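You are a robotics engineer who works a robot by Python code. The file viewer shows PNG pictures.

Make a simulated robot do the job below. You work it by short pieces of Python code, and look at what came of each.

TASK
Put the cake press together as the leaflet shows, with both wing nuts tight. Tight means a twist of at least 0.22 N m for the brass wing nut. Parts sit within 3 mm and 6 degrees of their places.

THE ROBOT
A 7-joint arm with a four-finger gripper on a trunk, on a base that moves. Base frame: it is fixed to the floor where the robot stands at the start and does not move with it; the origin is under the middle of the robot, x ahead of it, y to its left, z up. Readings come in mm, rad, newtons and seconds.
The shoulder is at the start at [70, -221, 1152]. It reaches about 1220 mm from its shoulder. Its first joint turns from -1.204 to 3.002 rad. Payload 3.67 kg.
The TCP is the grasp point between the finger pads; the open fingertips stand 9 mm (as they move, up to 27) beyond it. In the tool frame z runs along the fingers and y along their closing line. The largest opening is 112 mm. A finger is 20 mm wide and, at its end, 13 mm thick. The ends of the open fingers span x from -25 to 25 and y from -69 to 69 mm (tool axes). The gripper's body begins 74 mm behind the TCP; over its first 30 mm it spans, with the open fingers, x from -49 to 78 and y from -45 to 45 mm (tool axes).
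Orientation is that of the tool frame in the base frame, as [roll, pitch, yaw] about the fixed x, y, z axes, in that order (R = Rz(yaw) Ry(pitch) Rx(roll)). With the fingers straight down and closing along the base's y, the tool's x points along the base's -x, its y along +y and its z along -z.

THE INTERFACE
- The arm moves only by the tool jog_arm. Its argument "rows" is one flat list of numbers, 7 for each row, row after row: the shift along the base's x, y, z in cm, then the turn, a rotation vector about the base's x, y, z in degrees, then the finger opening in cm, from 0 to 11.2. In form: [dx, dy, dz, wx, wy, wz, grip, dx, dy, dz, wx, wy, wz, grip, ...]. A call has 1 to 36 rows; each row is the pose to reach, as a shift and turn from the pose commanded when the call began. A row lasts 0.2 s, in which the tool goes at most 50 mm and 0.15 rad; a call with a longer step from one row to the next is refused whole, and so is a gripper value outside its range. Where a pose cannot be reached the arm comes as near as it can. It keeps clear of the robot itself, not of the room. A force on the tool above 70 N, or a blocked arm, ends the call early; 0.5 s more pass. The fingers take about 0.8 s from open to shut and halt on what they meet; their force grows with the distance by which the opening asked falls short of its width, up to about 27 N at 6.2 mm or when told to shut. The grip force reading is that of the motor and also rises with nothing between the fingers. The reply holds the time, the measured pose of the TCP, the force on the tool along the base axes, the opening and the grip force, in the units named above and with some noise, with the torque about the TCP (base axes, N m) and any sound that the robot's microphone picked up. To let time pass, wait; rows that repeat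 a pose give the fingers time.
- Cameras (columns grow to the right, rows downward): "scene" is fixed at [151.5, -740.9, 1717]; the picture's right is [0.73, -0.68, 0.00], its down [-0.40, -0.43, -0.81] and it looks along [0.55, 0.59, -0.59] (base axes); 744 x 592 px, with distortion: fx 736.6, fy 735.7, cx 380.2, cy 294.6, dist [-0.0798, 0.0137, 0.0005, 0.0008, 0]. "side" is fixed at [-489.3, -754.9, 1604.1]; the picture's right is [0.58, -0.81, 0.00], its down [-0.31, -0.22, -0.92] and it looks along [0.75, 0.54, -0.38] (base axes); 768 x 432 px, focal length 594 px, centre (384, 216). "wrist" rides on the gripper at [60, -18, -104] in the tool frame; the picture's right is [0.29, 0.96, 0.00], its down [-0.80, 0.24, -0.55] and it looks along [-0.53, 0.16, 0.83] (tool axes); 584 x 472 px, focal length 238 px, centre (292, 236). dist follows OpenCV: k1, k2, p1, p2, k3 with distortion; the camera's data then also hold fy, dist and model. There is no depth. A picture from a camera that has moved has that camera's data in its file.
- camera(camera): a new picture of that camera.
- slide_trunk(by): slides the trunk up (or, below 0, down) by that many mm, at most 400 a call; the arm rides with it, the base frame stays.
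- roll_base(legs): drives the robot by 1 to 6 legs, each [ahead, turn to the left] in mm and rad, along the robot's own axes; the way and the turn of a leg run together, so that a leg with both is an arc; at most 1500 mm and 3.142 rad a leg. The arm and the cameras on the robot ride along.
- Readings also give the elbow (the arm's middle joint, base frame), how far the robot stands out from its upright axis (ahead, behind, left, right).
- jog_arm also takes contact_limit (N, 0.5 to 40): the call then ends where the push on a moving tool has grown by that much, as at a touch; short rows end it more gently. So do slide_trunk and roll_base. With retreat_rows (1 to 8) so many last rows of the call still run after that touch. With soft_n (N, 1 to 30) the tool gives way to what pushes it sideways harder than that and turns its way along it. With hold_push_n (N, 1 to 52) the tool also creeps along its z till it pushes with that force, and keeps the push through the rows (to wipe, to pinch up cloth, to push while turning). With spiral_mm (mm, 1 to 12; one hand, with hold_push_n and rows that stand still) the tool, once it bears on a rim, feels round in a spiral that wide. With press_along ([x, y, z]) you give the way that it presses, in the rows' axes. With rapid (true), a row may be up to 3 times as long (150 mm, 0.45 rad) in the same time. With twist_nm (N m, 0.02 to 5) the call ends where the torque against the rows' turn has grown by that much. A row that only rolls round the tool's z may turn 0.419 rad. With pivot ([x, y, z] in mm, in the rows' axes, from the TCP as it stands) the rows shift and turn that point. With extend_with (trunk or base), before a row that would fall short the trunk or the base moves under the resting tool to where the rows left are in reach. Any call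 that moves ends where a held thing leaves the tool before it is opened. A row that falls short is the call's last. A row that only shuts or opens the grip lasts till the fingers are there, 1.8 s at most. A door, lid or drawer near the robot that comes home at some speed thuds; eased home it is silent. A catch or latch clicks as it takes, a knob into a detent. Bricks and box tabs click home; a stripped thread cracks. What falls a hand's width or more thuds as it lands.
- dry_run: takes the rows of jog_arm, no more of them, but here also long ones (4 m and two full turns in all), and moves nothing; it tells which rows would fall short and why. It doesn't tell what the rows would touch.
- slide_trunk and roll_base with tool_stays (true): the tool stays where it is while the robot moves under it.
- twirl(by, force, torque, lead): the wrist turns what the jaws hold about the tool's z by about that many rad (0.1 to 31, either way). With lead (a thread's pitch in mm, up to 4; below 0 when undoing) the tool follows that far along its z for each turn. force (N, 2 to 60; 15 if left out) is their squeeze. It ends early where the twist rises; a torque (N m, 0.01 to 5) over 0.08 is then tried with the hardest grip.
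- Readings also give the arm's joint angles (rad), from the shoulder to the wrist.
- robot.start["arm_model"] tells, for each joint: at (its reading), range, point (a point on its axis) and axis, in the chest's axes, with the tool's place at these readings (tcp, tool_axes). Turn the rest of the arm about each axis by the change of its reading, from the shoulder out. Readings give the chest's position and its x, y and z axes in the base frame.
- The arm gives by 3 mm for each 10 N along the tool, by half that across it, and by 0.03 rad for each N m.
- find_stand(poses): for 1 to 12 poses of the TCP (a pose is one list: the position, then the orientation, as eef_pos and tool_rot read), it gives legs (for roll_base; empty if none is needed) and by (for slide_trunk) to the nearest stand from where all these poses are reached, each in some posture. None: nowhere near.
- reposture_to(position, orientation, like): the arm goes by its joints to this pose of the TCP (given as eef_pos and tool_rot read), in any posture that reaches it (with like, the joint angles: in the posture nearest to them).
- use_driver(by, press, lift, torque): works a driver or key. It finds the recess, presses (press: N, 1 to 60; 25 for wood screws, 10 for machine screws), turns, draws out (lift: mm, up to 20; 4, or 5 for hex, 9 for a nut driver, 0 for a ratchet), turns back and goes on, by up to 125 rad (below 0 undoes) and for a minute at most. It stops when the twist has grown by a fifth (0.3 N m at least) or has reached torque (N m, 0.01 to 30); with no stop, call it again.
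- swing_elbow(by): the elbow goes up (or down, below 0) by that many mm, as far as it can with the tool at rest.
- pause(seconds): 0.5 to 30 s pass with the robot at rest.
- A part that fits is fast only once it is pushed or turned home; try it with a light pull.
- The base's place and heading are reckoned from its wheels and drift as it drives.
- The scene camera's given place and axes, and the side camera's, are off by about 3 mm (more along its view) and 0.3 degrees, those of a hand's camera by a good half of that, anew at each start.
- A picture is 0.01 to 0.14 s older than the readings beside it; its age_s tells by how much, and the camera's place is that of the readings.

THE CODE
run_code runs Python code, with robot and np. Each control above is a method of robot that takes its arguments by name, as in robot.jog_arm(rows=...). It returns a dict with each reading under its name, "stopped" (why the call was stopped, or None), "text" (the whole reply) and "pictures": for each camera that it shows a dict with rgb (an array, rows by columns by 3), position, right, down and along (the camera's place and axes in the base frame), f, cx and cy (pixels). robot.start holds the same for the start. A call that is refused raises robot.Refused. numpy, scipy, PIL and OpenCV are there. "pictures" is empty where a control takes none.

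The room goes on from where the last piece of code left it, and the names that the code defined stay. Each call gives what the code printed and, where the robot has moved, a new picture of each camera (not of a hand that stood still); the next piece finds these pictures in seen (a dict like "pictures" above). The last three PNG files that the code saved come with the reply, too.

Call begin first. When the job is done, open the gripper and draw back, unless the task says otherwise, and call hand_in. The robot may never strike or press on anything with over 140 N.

Request:
begin()

```text
The code runs in /workdir/runs/start0.
time_s: 0.0
eef_pos: [414.6, 342.5, 1175.1]
tool_rot: [-3.14, 0.0, 3.142]
ft_force: [0.2, 0.9, 0.8]
torque: [0.03, 0.03, -0.02]
grip_width: 112.1
gripper_force: 0.0
joint angles: [2.239, -0.106, 1.527, 1.73, 2.22, 1.374, -1.386]
elbow: [473.7, -133.1, 1470.5]
trunk travel left (down, up): [-600.0, 240.0]
robot x, y, heading: [-0.4, -0.2, 0.001]
stands out: [563.0, 280.0, 421.0, 300.0]
chest position: [-0.7, -0.5, 1152.3]
chest axes: [[1.0, 0.0, -0.0002], [0.0, 1.0, 0.0], [0.0002, 0.0, 1.0]]
at 0 s; pictures: scene, wrist, side
```

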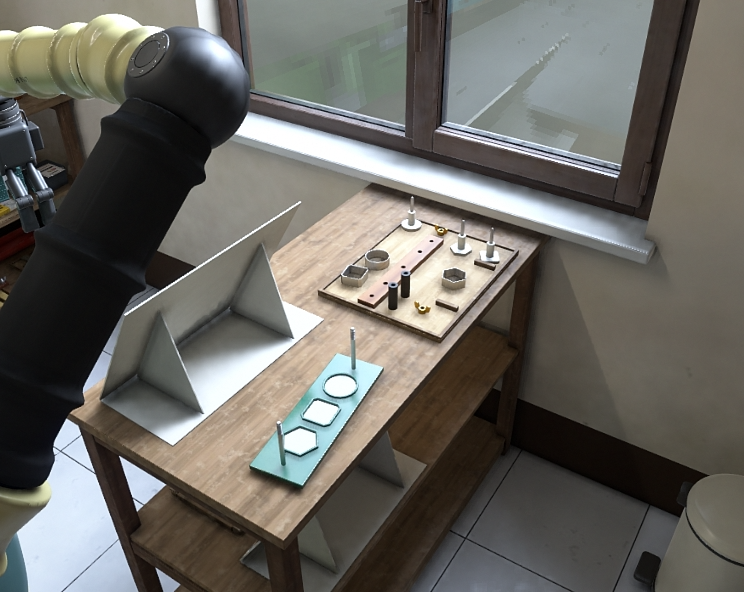

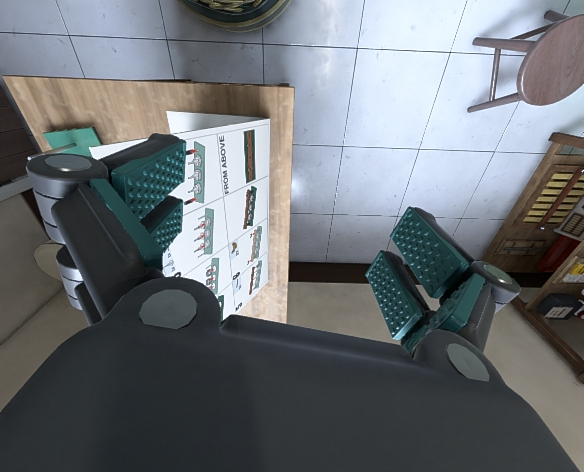

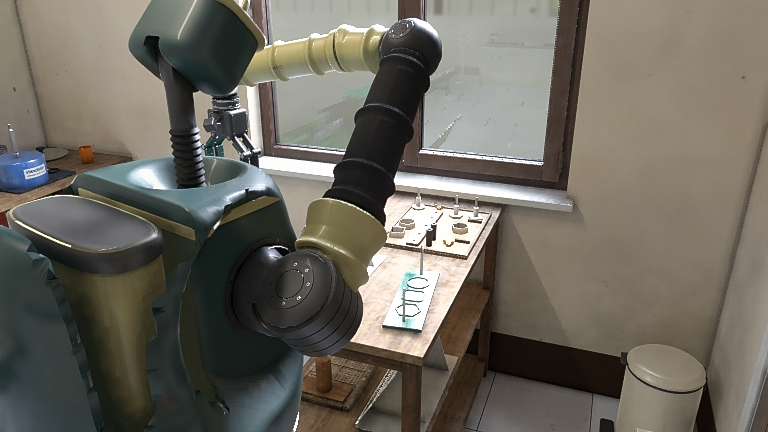

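```python
import numpy as np, cv2, os
from PIL import Image
s=robot.start
for k,v in s.items():
    if k!='pictures': print(k, v)
for c,p in s['pictures'].items():
    print(c,{k:v for k,v in p.items() if k!='rgb'})
def crop(rgb,box,scale,name):
    im=Image.fromarray(rgb).crop(box)
    im=im.resize((int(im.width*scale),int(im.height*scale)),Image.LANCZOS)
    im.save(name)
crop(s['pictures']['scene']['rgb'],(300,180,540,350),5,'a.png')
crop(s['pictures']['scene']['rgb'],(230,310,410,500),5,'b.png')
crop(s['pictures']['wrist']['rgb'],(130,90,310,330),5,'c.png')
print(os.listdir('.'))
```

```text
stopped None
text time_s: 0.0
eef_pos: [414.6, 342.5, 1175.1]
tool_rot: [-3.14, 0.0, 3.142]
ft_force: [0.2, 0.9, 0.8]
torque: [0.03, 0.03, -0.02]
grip_width: 112.1
gripper_force: 0.0
joint angles: [2.239, -0.106, 1.527, 1.73, 2.22, 1.374, -1.386]
elbow: [473.7, -133.1, 1470.5]
trunk travel left (down, up): [-600.0, 240.0]
robot x, y, heading: [-0.4, -0.2, 0.001]
stands out: [563.0, 280.0, 421.0, 300.0]
chest position: [-0.7, -0.5, 1152.3]
chest axes: [[1.0, 0.0, -0.0002], [0.0, 1.0, 0.0], [0.0002, 0.0, 1.0]]
time_s 0.0
eef_pos [414.6, 342.5, 1175.1]
tool_rot [-3.14, 0.0, 3.142]
ft_force [0.2, 0.9, 0.8]
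torque [0.03, 0.03, -0.02]
grip_width 112.1
gripper_force 0.0
joint angles [2.239, -0.106, 1.527, 1.73, 2.22, 1.374, -1.386]
elbow [473.7, -133.1, 1470.5]
trunk travel left (down, up) [-600.0, 240.0]
robot x, y, heading [-0.4, -0.2, 0.001]
stands out [563.0, 280.0, 421.0, 300.0]
chest position [-0.7, -0.5, 1152.3]
chest axes [[1.0, 0.0, -0.0002], [0.0, 1.0, 0.0], [0.0002, 0.0, 1.0]]
arm_model {'at': [2.23978, -0.10699, 1.52804, 1.72997, 2.22023, 1.37323, -1.38614], 'range': [[-1.15192, 2.96706], [-0.40143, 2.56563], [-2.56563, 2.56563], [0.03491, 2.51327], [-2.86234, 2.86234], [-2.00713, 2.00713], [-3.00197, 3.00197]], 'point': [[69.8, -136.1, 0.1], [69.8, -221.4, 0.1], [191.5, -204.8, 96.3], [473.3, -129.6, 317.1], [473.5, 28.1, 308.7], [414.7, 342.7, 244.7], [414.7, 342.7, 189.7]], 'axis': [[0.0, -1.0, 0.0], [0.6203, 0.0, -0.7844], [0.7799, 0.1068, 0.6167], [-0.6233, 0.0426, 0.7808], [-0.18, 0.9639, -0.1962], [-0.983, -0.1836, -0.0002], [0.0002, 0.0001, -1.0]], 'slides': [False, False, False, False, False, False, False], 'tcp': [414.8, 342.7, 23.2], 'tool_axes': [[-1.0, 0.0, -0.0002], [0.0, 1.0, 0.0001], [0.0002, 0.0001, -1.0]]}
scene {'position': array([ 151.5, -740.9, 1717. ]), 'right': array([ 0.733 , -0.6803,  0.    ]), 'down': array([-0.3984, -0.4292, -0.8106]), 'along': array([ 0.5514,  0.5941, -0.5856]), 'f': 736.6, 'cx': 380.2, 'cy': 294.6, 'fy': 735.7, 'dist': array([-0.0798,  0.0137,  0.0005,  0.0008,  0.    ]), 'model': 'radial', 'age_s': 0.067}
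wrist {'position': array([ 354.6,  324.6, 1279.5]), 'right': array([-0.2879,  0.9577, -0.    ]), 'down': array([0.7968, 0.2395, 0.5546]), 'along': array([ 0.5312,  0.1596, -0.8321]), 'f': 237.6, 'cx': 292.0, 'cy': 236.0, 'age_s': 0.017}
side {'position': array([-489.3, -754.9, 1604.1]), 'right': array([ 0.5843, -0.8115,  0.    ]), 'down': array([-0.3091, -0.2226, -0.9246]), 'along': array([ 0.7503,  0.5403, -0.3809]), 'f': 593.5, 'cx': 384.0, 'cy': 216.0, 'age_s': 0.072}
['now.json', '.link', '.new', 'a.png', '.mark', 'c.png', '.shown', 'printed.txt', 'pics', 'b.png']
at 0 s; pictures: a.png, b.png, c.png
```

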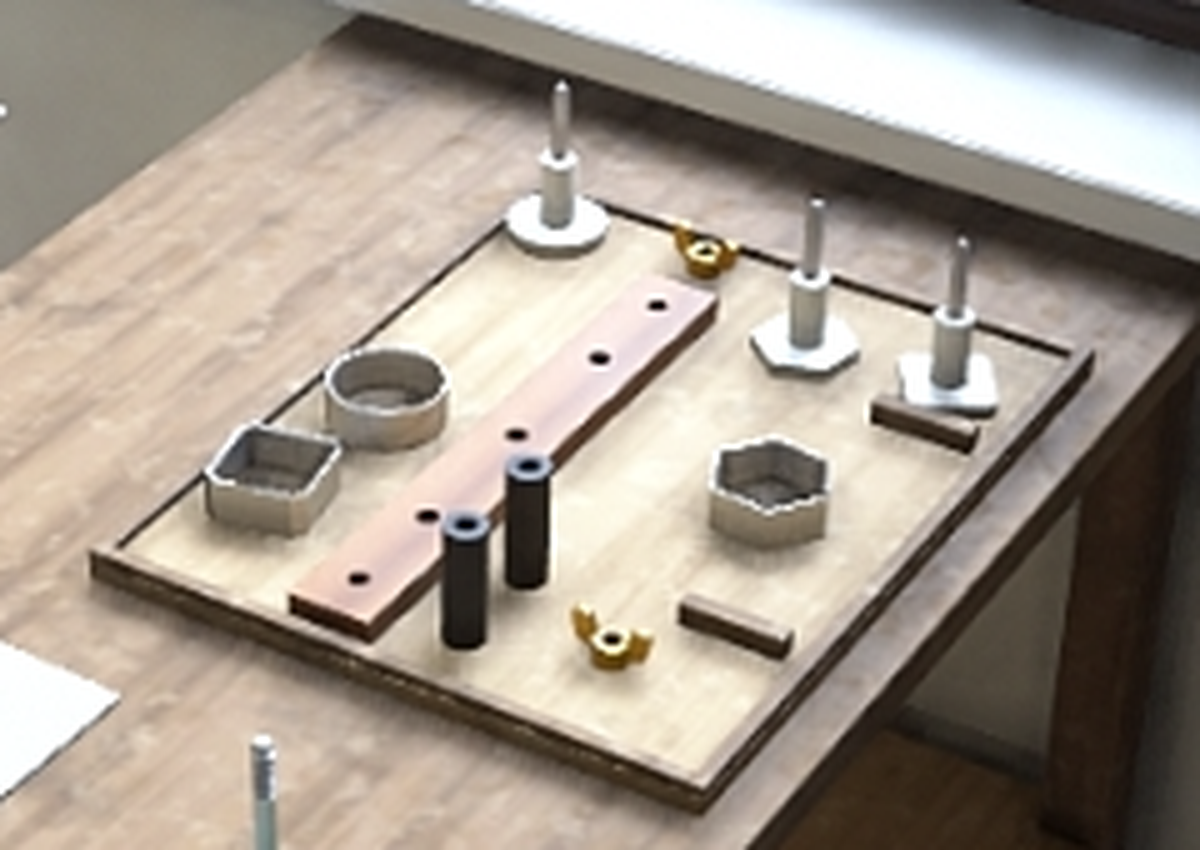

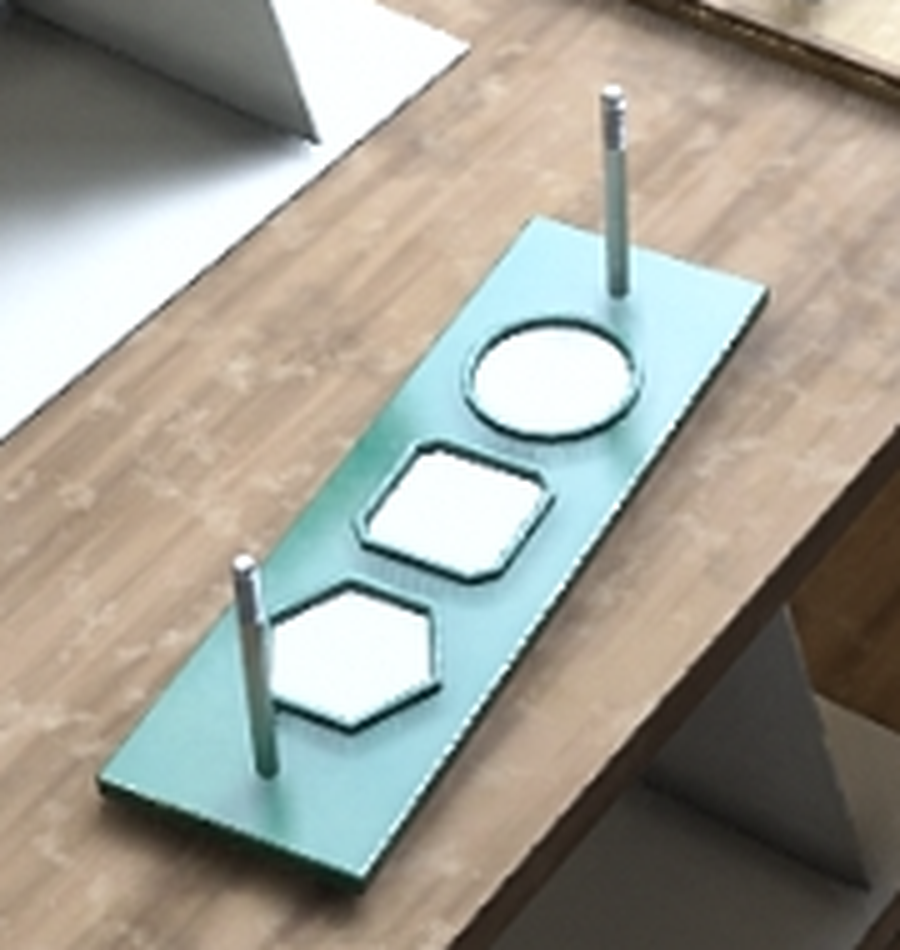

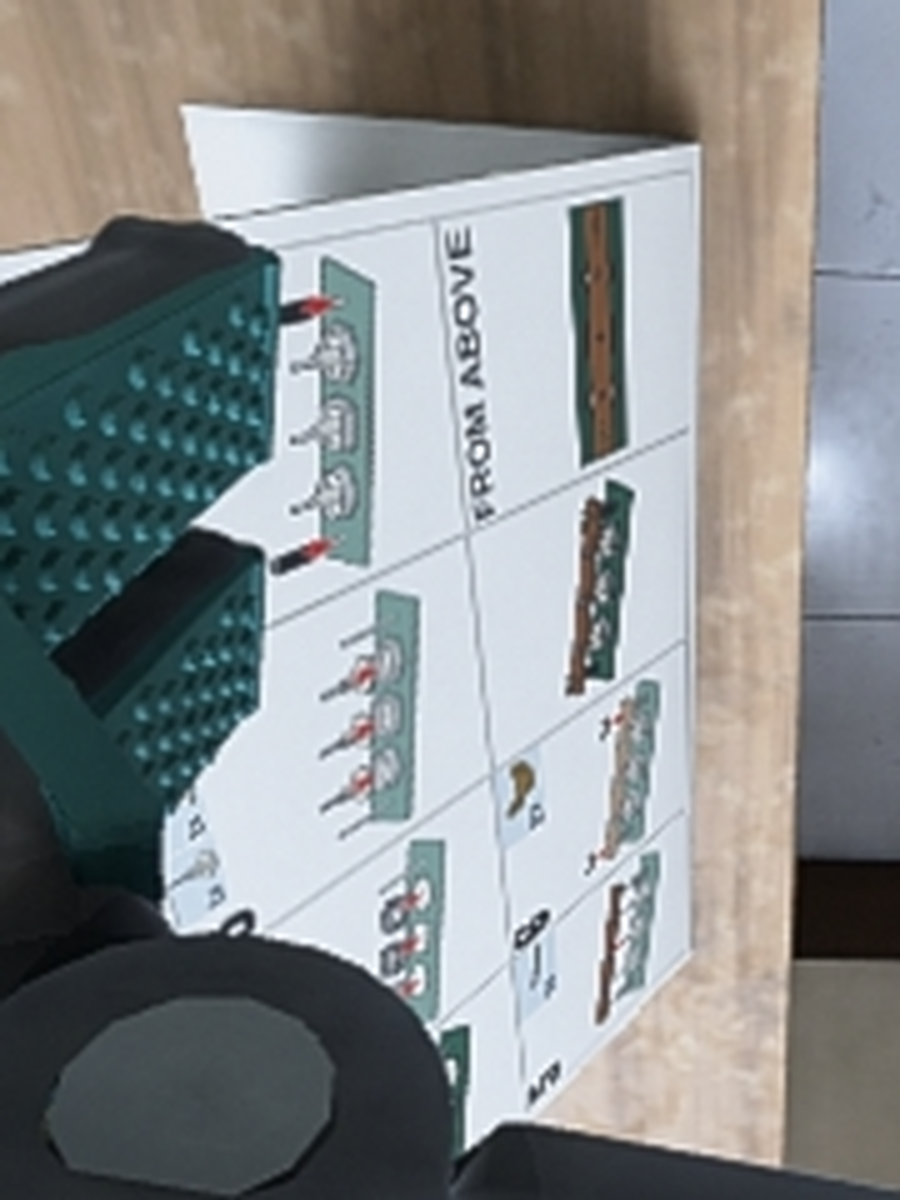

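```python
from scipy.spatial.transform import Rotation as Rot
np.set_printoptions(precision=3,suppress=True,linewidth=150)
def ray(cam,u,v):
    f=cam['f'];fy=cam.get('fy',f)
    if 'dist' in cam and cam['dist'] is not None:
        K=np.array([[f,0,cam['cx']],[0,fy,cam['cy']],[0,0,1.]])
        x,y=cv2.undistortPoints(np.array([[[u,v]]],float),K,np.array(cam['dist'],float))[0,0]
    else:
        x=(u-cam['cx'])/f;y=(v-cam['cy'])/fy
    d=x*np.array(cam['right'])+y*np.array(cam['down'])+np.array(cam['along'])
    return np.array(cam['position'],float),d/np.linalg.norm(d)
def proj(cam,P):
    P=np.atleast_2d(np.array(P,float))-cam['position']
    z=P@cam['along'];x=P@cam['right']/z;y=P@cam['down']/z
    f=cam['f'];fy=cam.get('fy',f)
    if 'dist' in cam and cam['dist'] is not None:
        k1,k2,p1,p2,k3=cam['dist'];r2=x*x+y*y
        g=1+k1*r2+k2*r2*r2+k3*r2**3
        x,y=x*g+2*p1*x*y+p2*(r2+2*x*x),y*g+p1*(r2+2*y*y)+2*p2*x*y
    return np.stack([f*x+cam['cx'],fy*y+cam['cy']],-1)
def onz(cam,u,v,z):
    o,d=ray(cam,u,v);return o+d*(z-o[2])/d[2]
def tri(obs):
    A=np.zeros((3,3));b=np.zeros(3);rs=[]
    for cam,u,v in obs:
        o,d=ray(cam,u,v);M=np.eye(3)-np.outer(d,d);A+=M;b+=M@o;rs.append((o,M))
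    P=np.linalg.solve(A,b)
    return P,np.array([np.linalg.norm(M@(P-o)) for o,M in rs])
S0=s['pictures']['scene'];D0=s['pictures']['side'];W0=s['pictures']['wrist']
print('table corner near',tri([(S0,283,541),(D0,421,358)]))
print('table corner far',tri([(S0,545,237),(D0,503,207)]))
print('base corner',tri([(S0,302,486),(D0,420,330)]))
print('table corner left',tri([(S0,69,414),(W0,294,86)]))
print('leaflet bottom',tri([(S0,100,400),(W0,270,119)]))
print('stand foot',tri([(S0,173,445),(W0,166,111)]))
print('base corner',tri([(S0,250,466),(W0,93,127)]))
crop(D0['rgb'],(340,170,530,380),5,'a.png')
crop(S0['rgb'],(40,180,340,470),3.5,'b.png')
```

```text
table corner near (array([ 504.248, -145.241,  765.37 ]), array([1.39, 1.39]))
table corner far (array([1517.366,  124.412,  761.691]), array([3.235, 3.235]))
base corner (array([585.023, -90.511, 778.716]), array([1.447, 1.447]))
table corner left (array([370.509, 330.72 , 772.787]), array([4.962, 4.962]))
leaflet bottom (array([428.171, 303.787, 791.965]), array([0.565, 0.565]))
stand foot (array([470.921, 118.271, 791.137]), array([1.277, 1.277]))
base corner (array([538.191, -11.287, 795.339]), array([2.176, 2.176]))
at 0 s; pictures: a.png, b.png
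```

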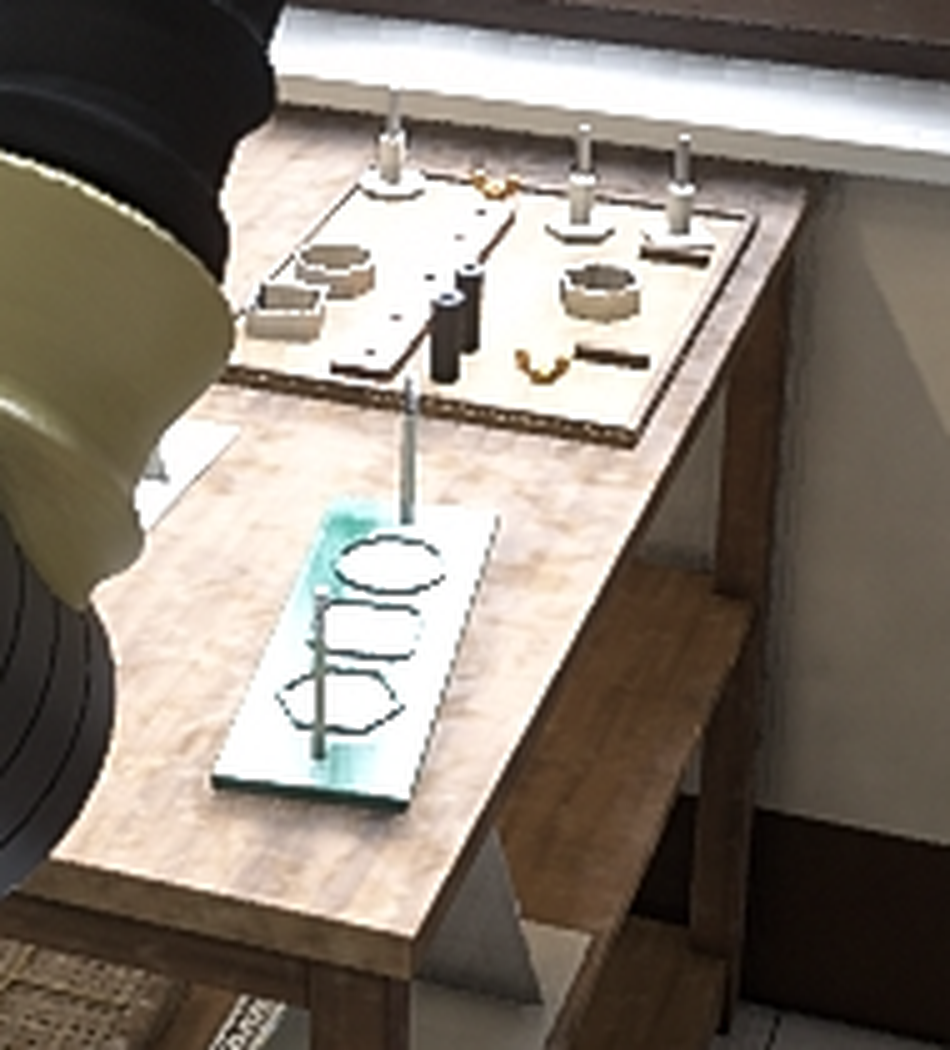

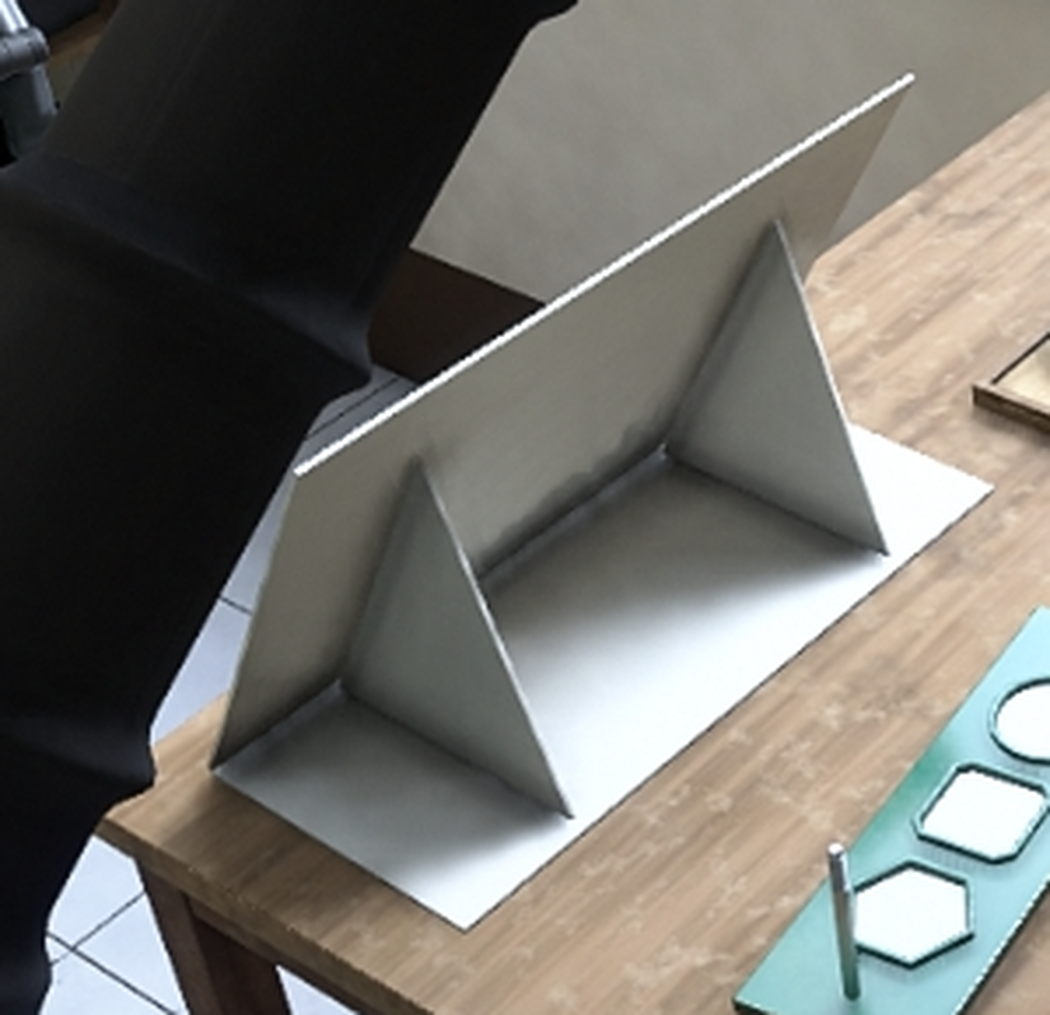

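```python
Z=785
for n,(u,v) in dict(tc_near=(283,541),tc_left=(69,414),tc_far=(545,237),tc_farleft=(372,183),st1=(101,400),st2=(173,445),st3=(324,319),tray1=(318,295),tray2=(440,342),tray3=(518,254),post1=(283,465),post2=(354,369)).items():
    print(n,onz(S0,u,v,Z))
# leaflet top: assume in the vertical plane of stand's side
o,d=ray(S0,125,315);a=onz(S0,101,400,Z);b=onz(S0,173,445,Z);n=np.cross(b-a,[0,0,1]);t=(a-o)@n/(d@n);print('top1',o+t*d)
o,d=ray(S0,301,202);c=onz(S0,324,319,Z);t=(c-o)@n/(d@n);print('top2',o+t*d)
print(np.degrees(np.arctan2(*(c-b)[1::-1])))
import inspect
print([m for m in dir(robot) if not m.startswith('_')])
```

```text
tc_near [ 497.084 -155.931  785.   ]
tc_left [372.506 316.039 785.   ]
tc_far [1486.31   107.512  785.   ]
tc_farleft [1368.495  603.43   785.   ]
st1 [432.218 310.429 785.   ]
st2 [474.391 124.175 785.   ]
st3 [885.255 220.469 785.   ]
tray1 [929.559 294.981 785.   ]
tray2 [1006.646    5.995  785.   ]
tray3 [1376.886  104.112  785.   ]
post1 [586.336 -37.479 785.   ]
post2 [828.507  61.616 785.   ]
top1 [ 464.983  165.725 1044.721]
top2 [ 876.336  259.858 1046.727]
13.1902669756946
['Refused', 'start']
at 0 s; pictures: none, as the robot has not moved
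```

```python
last=dict(robot.start)
def upd(r):
    global last
    if 'eef_pos' in r: last=r
    return r
def curP(): return np.array(last['eef_pos'],float)
def curR(): return Rot.from_euler('xyz',last['tool_rot'])
GRIP=11.2
def brief(r):
    print('t',r.get('time_s'),'pos',r.get('eef_pos'),'rot',r.get('tool_rot'),'F',r.get('ft_force'),'T',r.get('torque'),'w',r.get('grip_width'),'gf',r.get('gripper_force'),'stop',r.get('stopped'))
def mkrows(dP,dR,grip,step=40,astep=0.12,nmin=1):
    rv=dR.as_rotvec()
    n=max(nmin,int(np.ceil(np.linalg.norm(dP)/step)),int(np.ceil(np.linalg.norm(rv)/astep)))
    rows=[]
    for i in range(1,n+1):
        a=i/n
        rows+=list(np.array(dP)*a/10)+list(np.degrees(rv*a))+[grip]
    return [float(x) for x in rows]
def goto(P=None,R=None,grip=None,dry=False,step=40,astep=0.12,verbose=True,**kw):
    global GRIP
    if grip is None: grip=GRIP
    dP=np.zeros(3) if P is None else np.array(P,float)-curP()
    dR=Rot.identity() if R is None else R*curR().inv()
    rows=mkrows(dP,dR,grip,step,astep)
    if dry:
        r=robot.dry_run(rows=rows);print(r['text']);return r
    GRIP=grip
    r=upd(robot.jog_arm(rows=rows,**kw))
    if verbose: brief(r)
    return r
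def Rdown(yaw_deg):
    # yaw 0: start orientation (closing along base y); positive turns to the left
    return Rot.from_euler('z',yaw_deg,degrees=True)*Rot.from_matrix(np.diag([-1.,1,-1]))
CAMT=np.array([60,-18,-104.])
Rv=Rot.from_rotvec(np.radians(-30)*np.array([np.cos(np.radians(13)),np.sin(np.radians(13)),0]))*Rdown(-93.7)
print(Rv.as_matrix(), Rv.apply([-0.53,0.16,0.83]))
camp=np.array([600,510,1130.])
Pv=camp-Rv.apply(CAMT);print(Pv)
goto(Pv,Rv,dry=True);
```

```text
[[ 0.093  0.989  0.112]
 [ 0.873 -0.027 -0.487]
 [-0.479  0.144 -0.866]] [ 0.202 -0.871 -0.442]
[ 623.9    406.474 1071.254]
would fall short: row 14, 15 (row 14: joint 2, 6 at its end (1 is at the shoulder); short by 7.0 mm and 0.035 rad; no clear posture reaches the last pose from here; it does with the tool turned by [0.192, 0.157, -0.07] rad about the base axes; with extend_with the robot looks for a place from which the rows are in reach)
at 0 s; pictures: scene, wrist, side
```

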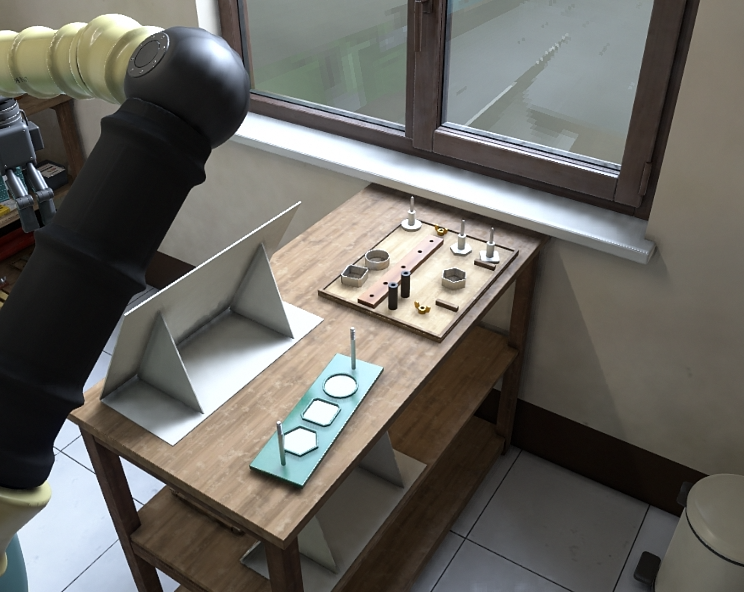

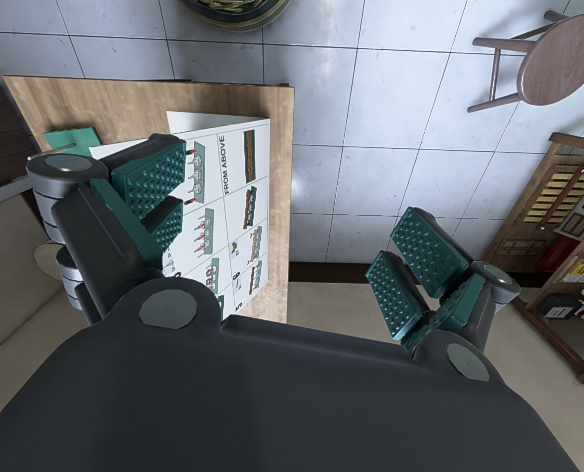

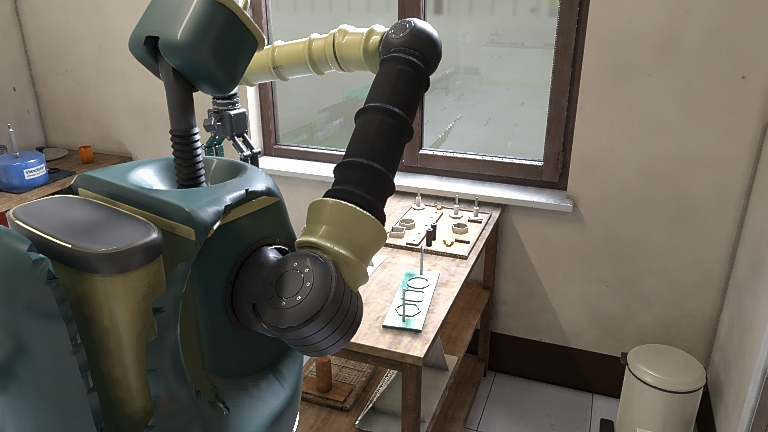

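```python
ax13=np.array([np.cos(np.radians(13)),np.sin(np.radians(13)),0])
Rv=Rot.from_rotvec(np.radians(-15)*ax13)*Rdown(-93.7)
camp=np.array([610,470,1160.])
Pv=camp-Rv.apply(CAMT);print(Pv)
r=goto(Pv,Rv,dry=True)
if 'fall short:' not in r['text']:
    r=goto(Pv,Rv);print(r['text'])
```

```text
[ 629.665  384.816 1075.757]
every row is in reach
t 3.3 pos [630.9, 385.1, 1074.0] rot [3.065, 0.25, 1.494] F [-0.1, 0.5, -0.7] T [0.0, -0.05, -0.02] w 112.1 gf 0.0 stop None
time_s: 3.3
eef_pos: [630.9, 385.1, 1074.0]
tool_rot: [3.065, 0.25, 1.494]
ft_force: [-0.1, 0.5, -0.7]
torque: [0.0, -0.05, -0.02]
grip_width: 112.1
gripper_force: 0.0
joint angles: [2.15, -0.361, 1.166, 1.187, 2.215, 1.522, -0.166]
elbow: [476.5, -6.3, 1400.2]
joints allow a turn about the tool's z of: [0.0, -2.967]
trunk travel left (down, up): [-600.0, 240.0]
robot x, y, heading: [-0.4, -0.2, 0.001]
stands out: [707.0, 280.0, 500.0, 308.0]
chest position: [0.1, -0.6, 1151.1]
chest axes: [[1.0, 0.0, 0.0], [0.0, 1.0, 0.0001], [0.0, -0.0001, 1.0]]
at 3 s; pictures: scene, wrist, side
```

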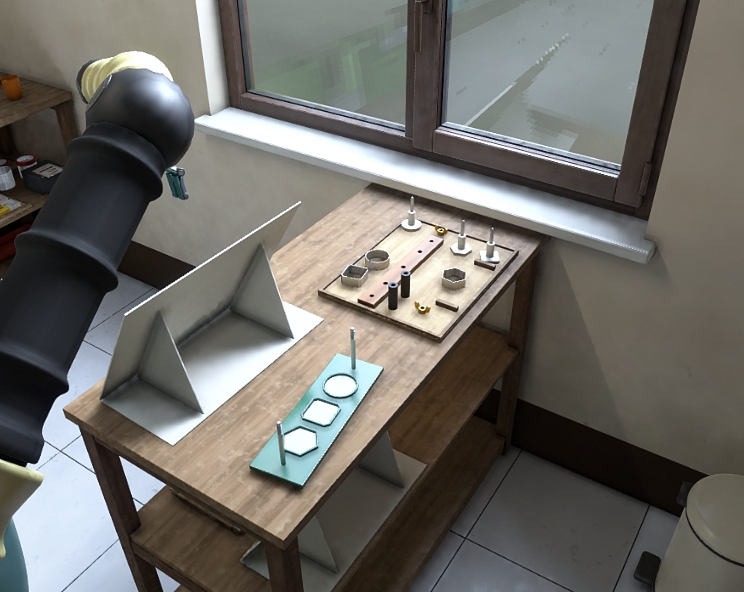

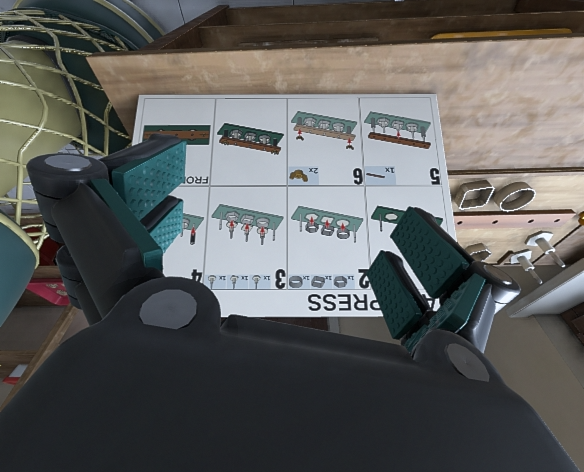

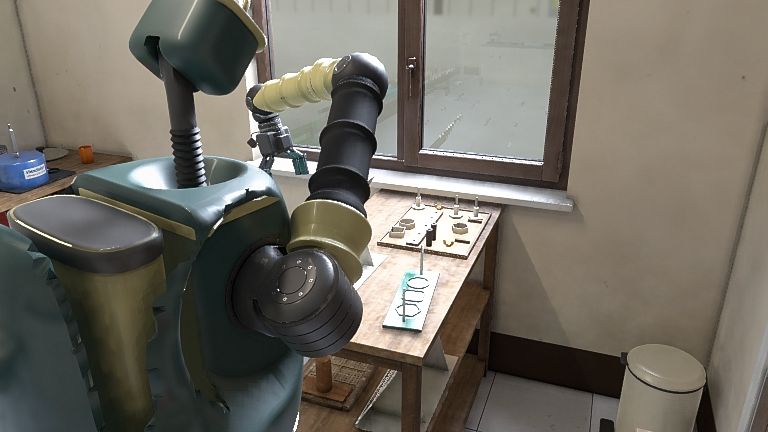

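```python
W1=seen['wrist'];S1=seen['scene']
print(tri([(S1,101,400),(W1,139,94),(W0,270,119)]))
print(tri([(W1,436,94),(W0,269,282)]))
print(tri([(S1,65,410),(W1,86,55),(W0,294,86)]))
im=Image.fromarray(W1['rgb']).crop((120,80,470,330)).rotate(180);im.resize((1400,1000),Image.LANCZOS).save('a.png')
```

```text
(array([428.461, 305.208, 790.035]), array([2.285, 2.569, 1.537]))
(array([830.543, 400.487, 795.493]), array([0.427, 0.427]))
(array([368.152, 334.257, 781.782]), array([3.898, 3.34 , 3.845]))
at 3 s; pictures: a.png
```

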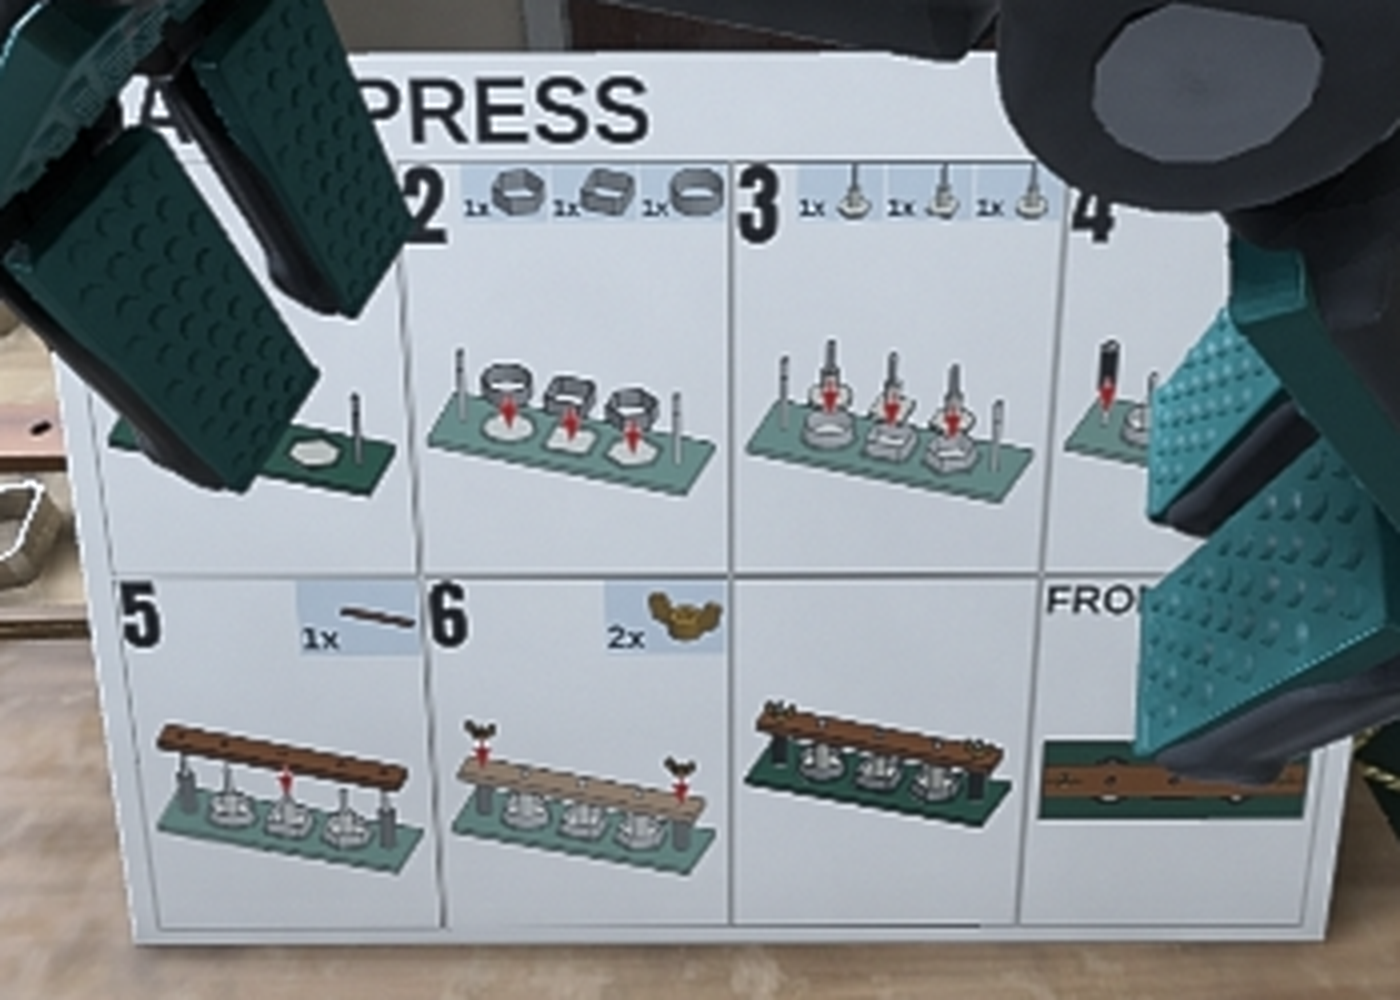

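```python
LB0=np.array([830.5,400.5,792]);LB1=np.array([428.5,305.2,792.])
Lx=(LB1-LB0)/np.linalg.norm(LB1-LB0)
Lh=np.cross([0,0,1],Lx)  # horizontal, pointing to -y
Lup=Lh*np.sin(np.radians(30))+np.array([0,0,1])*np.cos(np.radians(30))
Ln=np.cross(Lx,Lup);print(Lx,Lup,Ln)
def rect(cam,x0,x1,y0,y1,sc,O=None,X=None,Y=None):
    xs=np.arange(x0,x1,1/sc);ys=np.arange(y1,y0,-1/sc)
    XX,YY=np.meshgrid(xs,ys)
    P=O+XX.reshape(-1,1)*X+YY.reshape(-1,1)*Y
    uv=proj(cam,P).reshape(len(ys),len(xs),2).astype(np.float32)
    return cv2.remap(cam['rgb'],uv[...,0],uv[...,1],cv2.INTER_CUBIC)
print('cam dist',(W1['position']-LB0)@Ln,(W1['position']-LB0)@Lup,(W1['position']-LB0)@Lx)
LV=[]
for lx in (75,206,340):
    camp=LB0+Lx*lx+Lup*265+Ln*205
    Pv=camp-Rv.apply(CAMT)
    r=goto(Pv,Rv,dry=True)
    if 'fall short:' in r['text']: continue
    r=goto(Pv,Rv)
    w=robot.camera(camera='wrist')['pictures']['wrist'];LV.append(w)
for i,w in enumerate(LV):
    Image.fromarray(rect(w,-10,423,-10,305,3,LB0,Lx,Lup)).save(f'l{i}.png')
```

```text
[-0.973 -0.231  0.   ] [ 0.115 -0.487  0.866] [-0.2    0.843  0.5  ]
cam dist 286.80858678506263 259.6871934988263 198.30415043326332
every row is in reach
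t 4.7 pos [765.0, 341.3, 1043.8] rot [3.063, 0.247, 1.497] F [0.4, -0.4, -0.5] T [-0.01, -0.02, 0.0] w 112.1 gf 0.0 stop None
every row is in reach
t 6.0 pos [639.2, 310.3, 1037.2] rot [3.058, 0.254, 1.497] F [-0.7, -0.1, -0.3] T [0.0, -0.04, 0.02] w 112.1 gf 0.1 stop None
every row is in reach
t 7.3 pos [509.3, 282.8, 1040.3] rot [3.064, 0.253, 1.502] F [0.2, 0.3, 0.2] T [0.02, 0.04, -0.01] w 112.1 gf 0.2 stop None
at 7 s; pictures: scene, wrist, side, l0.png, l1.png, l2.png
```

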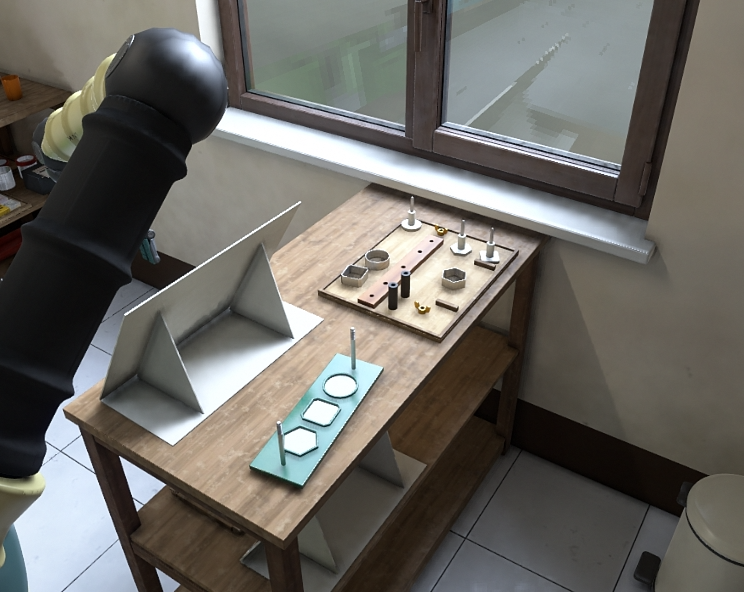

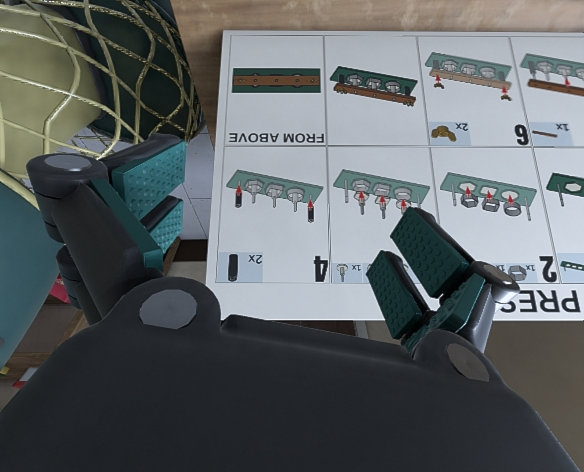

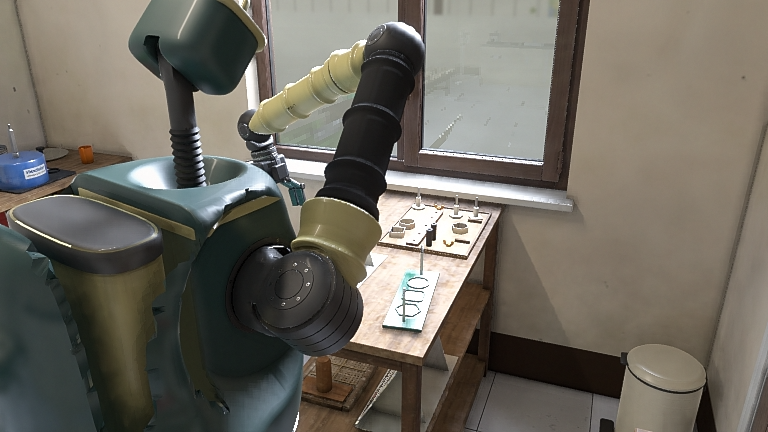

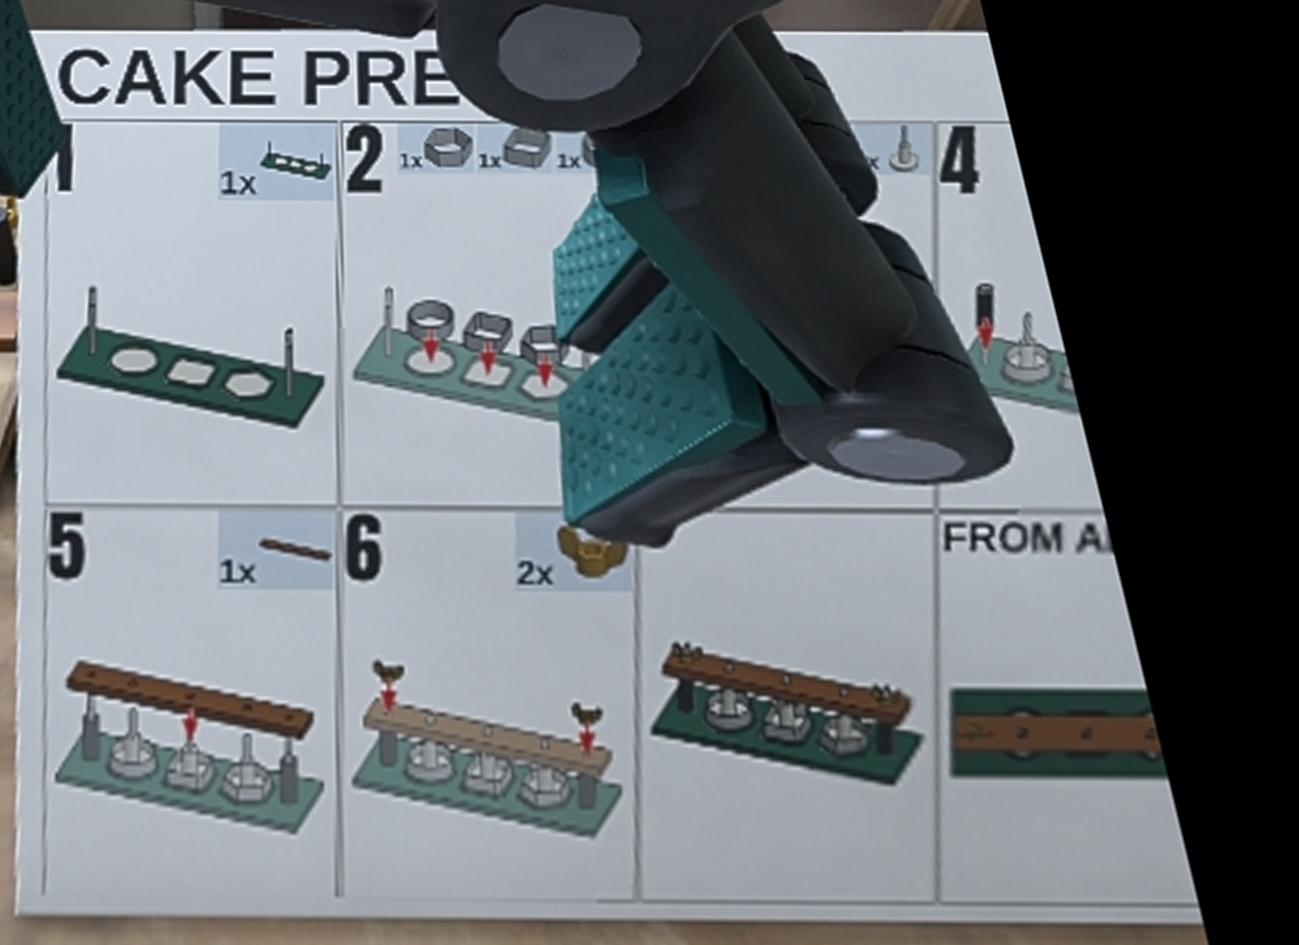

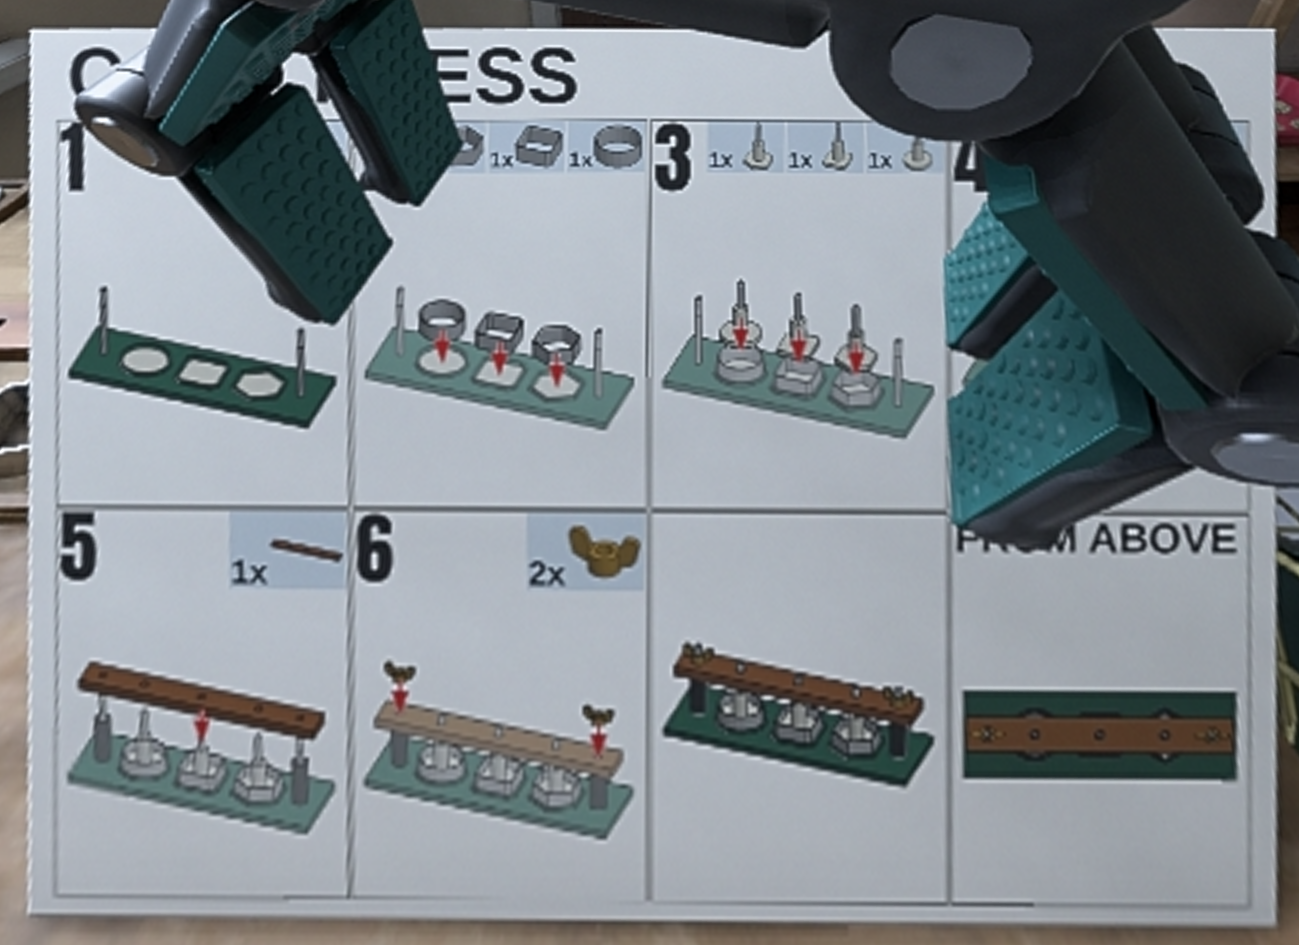

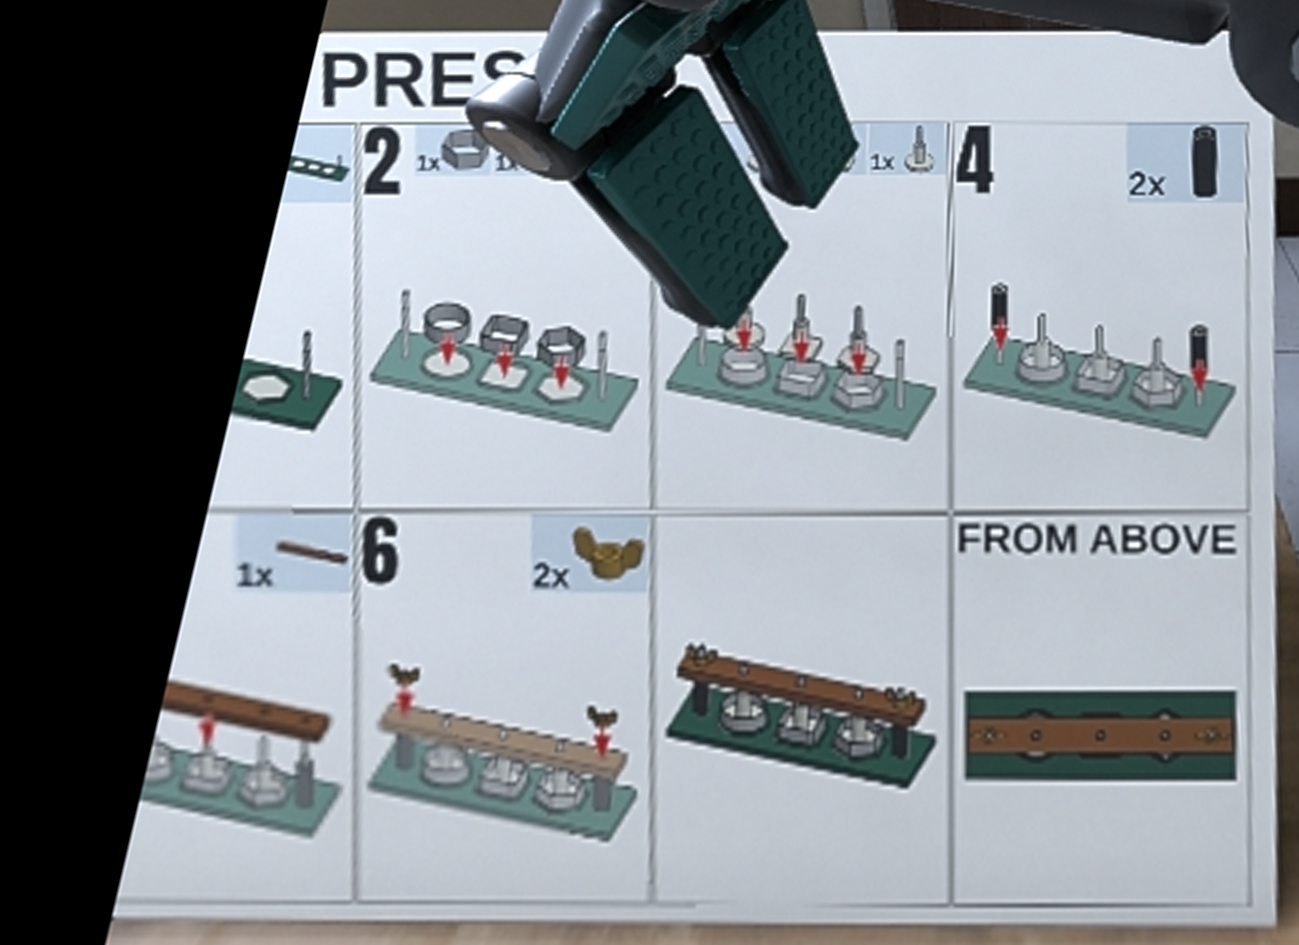

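```python
r=goto(curP()+[0,30,110])
r=goto([600,-40,1150],Rdown(0),dry=True)
r=goto([600,-40,1150],Rdown(0))
print(r['text'])
print('bin',onz(S0,720,520,300),onz(S0,650,570,20),onz(D0,665,370,300))
print('wall foot',onz(S0,520,448,0),onz(S0,680,510,0),onz(D0,690,410,0))
```

```text
t 8.3 pos [510.2, 313.3, 1151.4] rot [3.07, 0.249, 1.498] F [0.5, 0.1, 0.7] T [0.0, 0.0, 0.01] w 112.1 gf 0.0 stop None
every row is in reach
t 11.5 pos [599.3, -42.4, 1150.9] rot [3.141, 0.003, 3.14] F [0.0, -0.2, -0.3] T [0.0, 0.01, 0.0] w 112.1 gf 0.1 stop None
time_s: 11.5
eef_pos: [599.3, -42.4, 1150.9]
tool_rot: [3.141, 0.003, 3.14]
ft_force: [0.0, -0.2, -0.3]
torque: [0.0, 0.01, 0.0]
grip_width: 112.1
gripper_force: 0.1
joint angles: [2.072, 0.637, 1.447, 2.005, 2.005, 1.567, -1.796]
elbow: [459.2, -499.3, 1359.7]
joints allow a turn about the tool's z of: [5.411, -1.222]
trunk travel left (down, up): [-600.0, 240.0]
robot x, y, heading: [-0.4, -0.2, 0.001]
stands out: [649.0, 280.0, 300.0, 582.0]
chest position: [-0.6, 0.5, 1151.5]
chest axes: [[1.0, 0.0002, -0.0003], [-0.0002, 1.0, 0.0003], [0.0003, -0.0003, 1.0]]
bin [1455.055 -507.217  300.   ] [1427.386 -407.667   20.   ] [1499.452 -548.354  300.   ]
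wall foot [1532.565  109.625    0.   ] [1679.851 -359.092    0.   ] [1742.68  -639.511    0.   ]
at 11 s; pictures: scene, wrist, side
```

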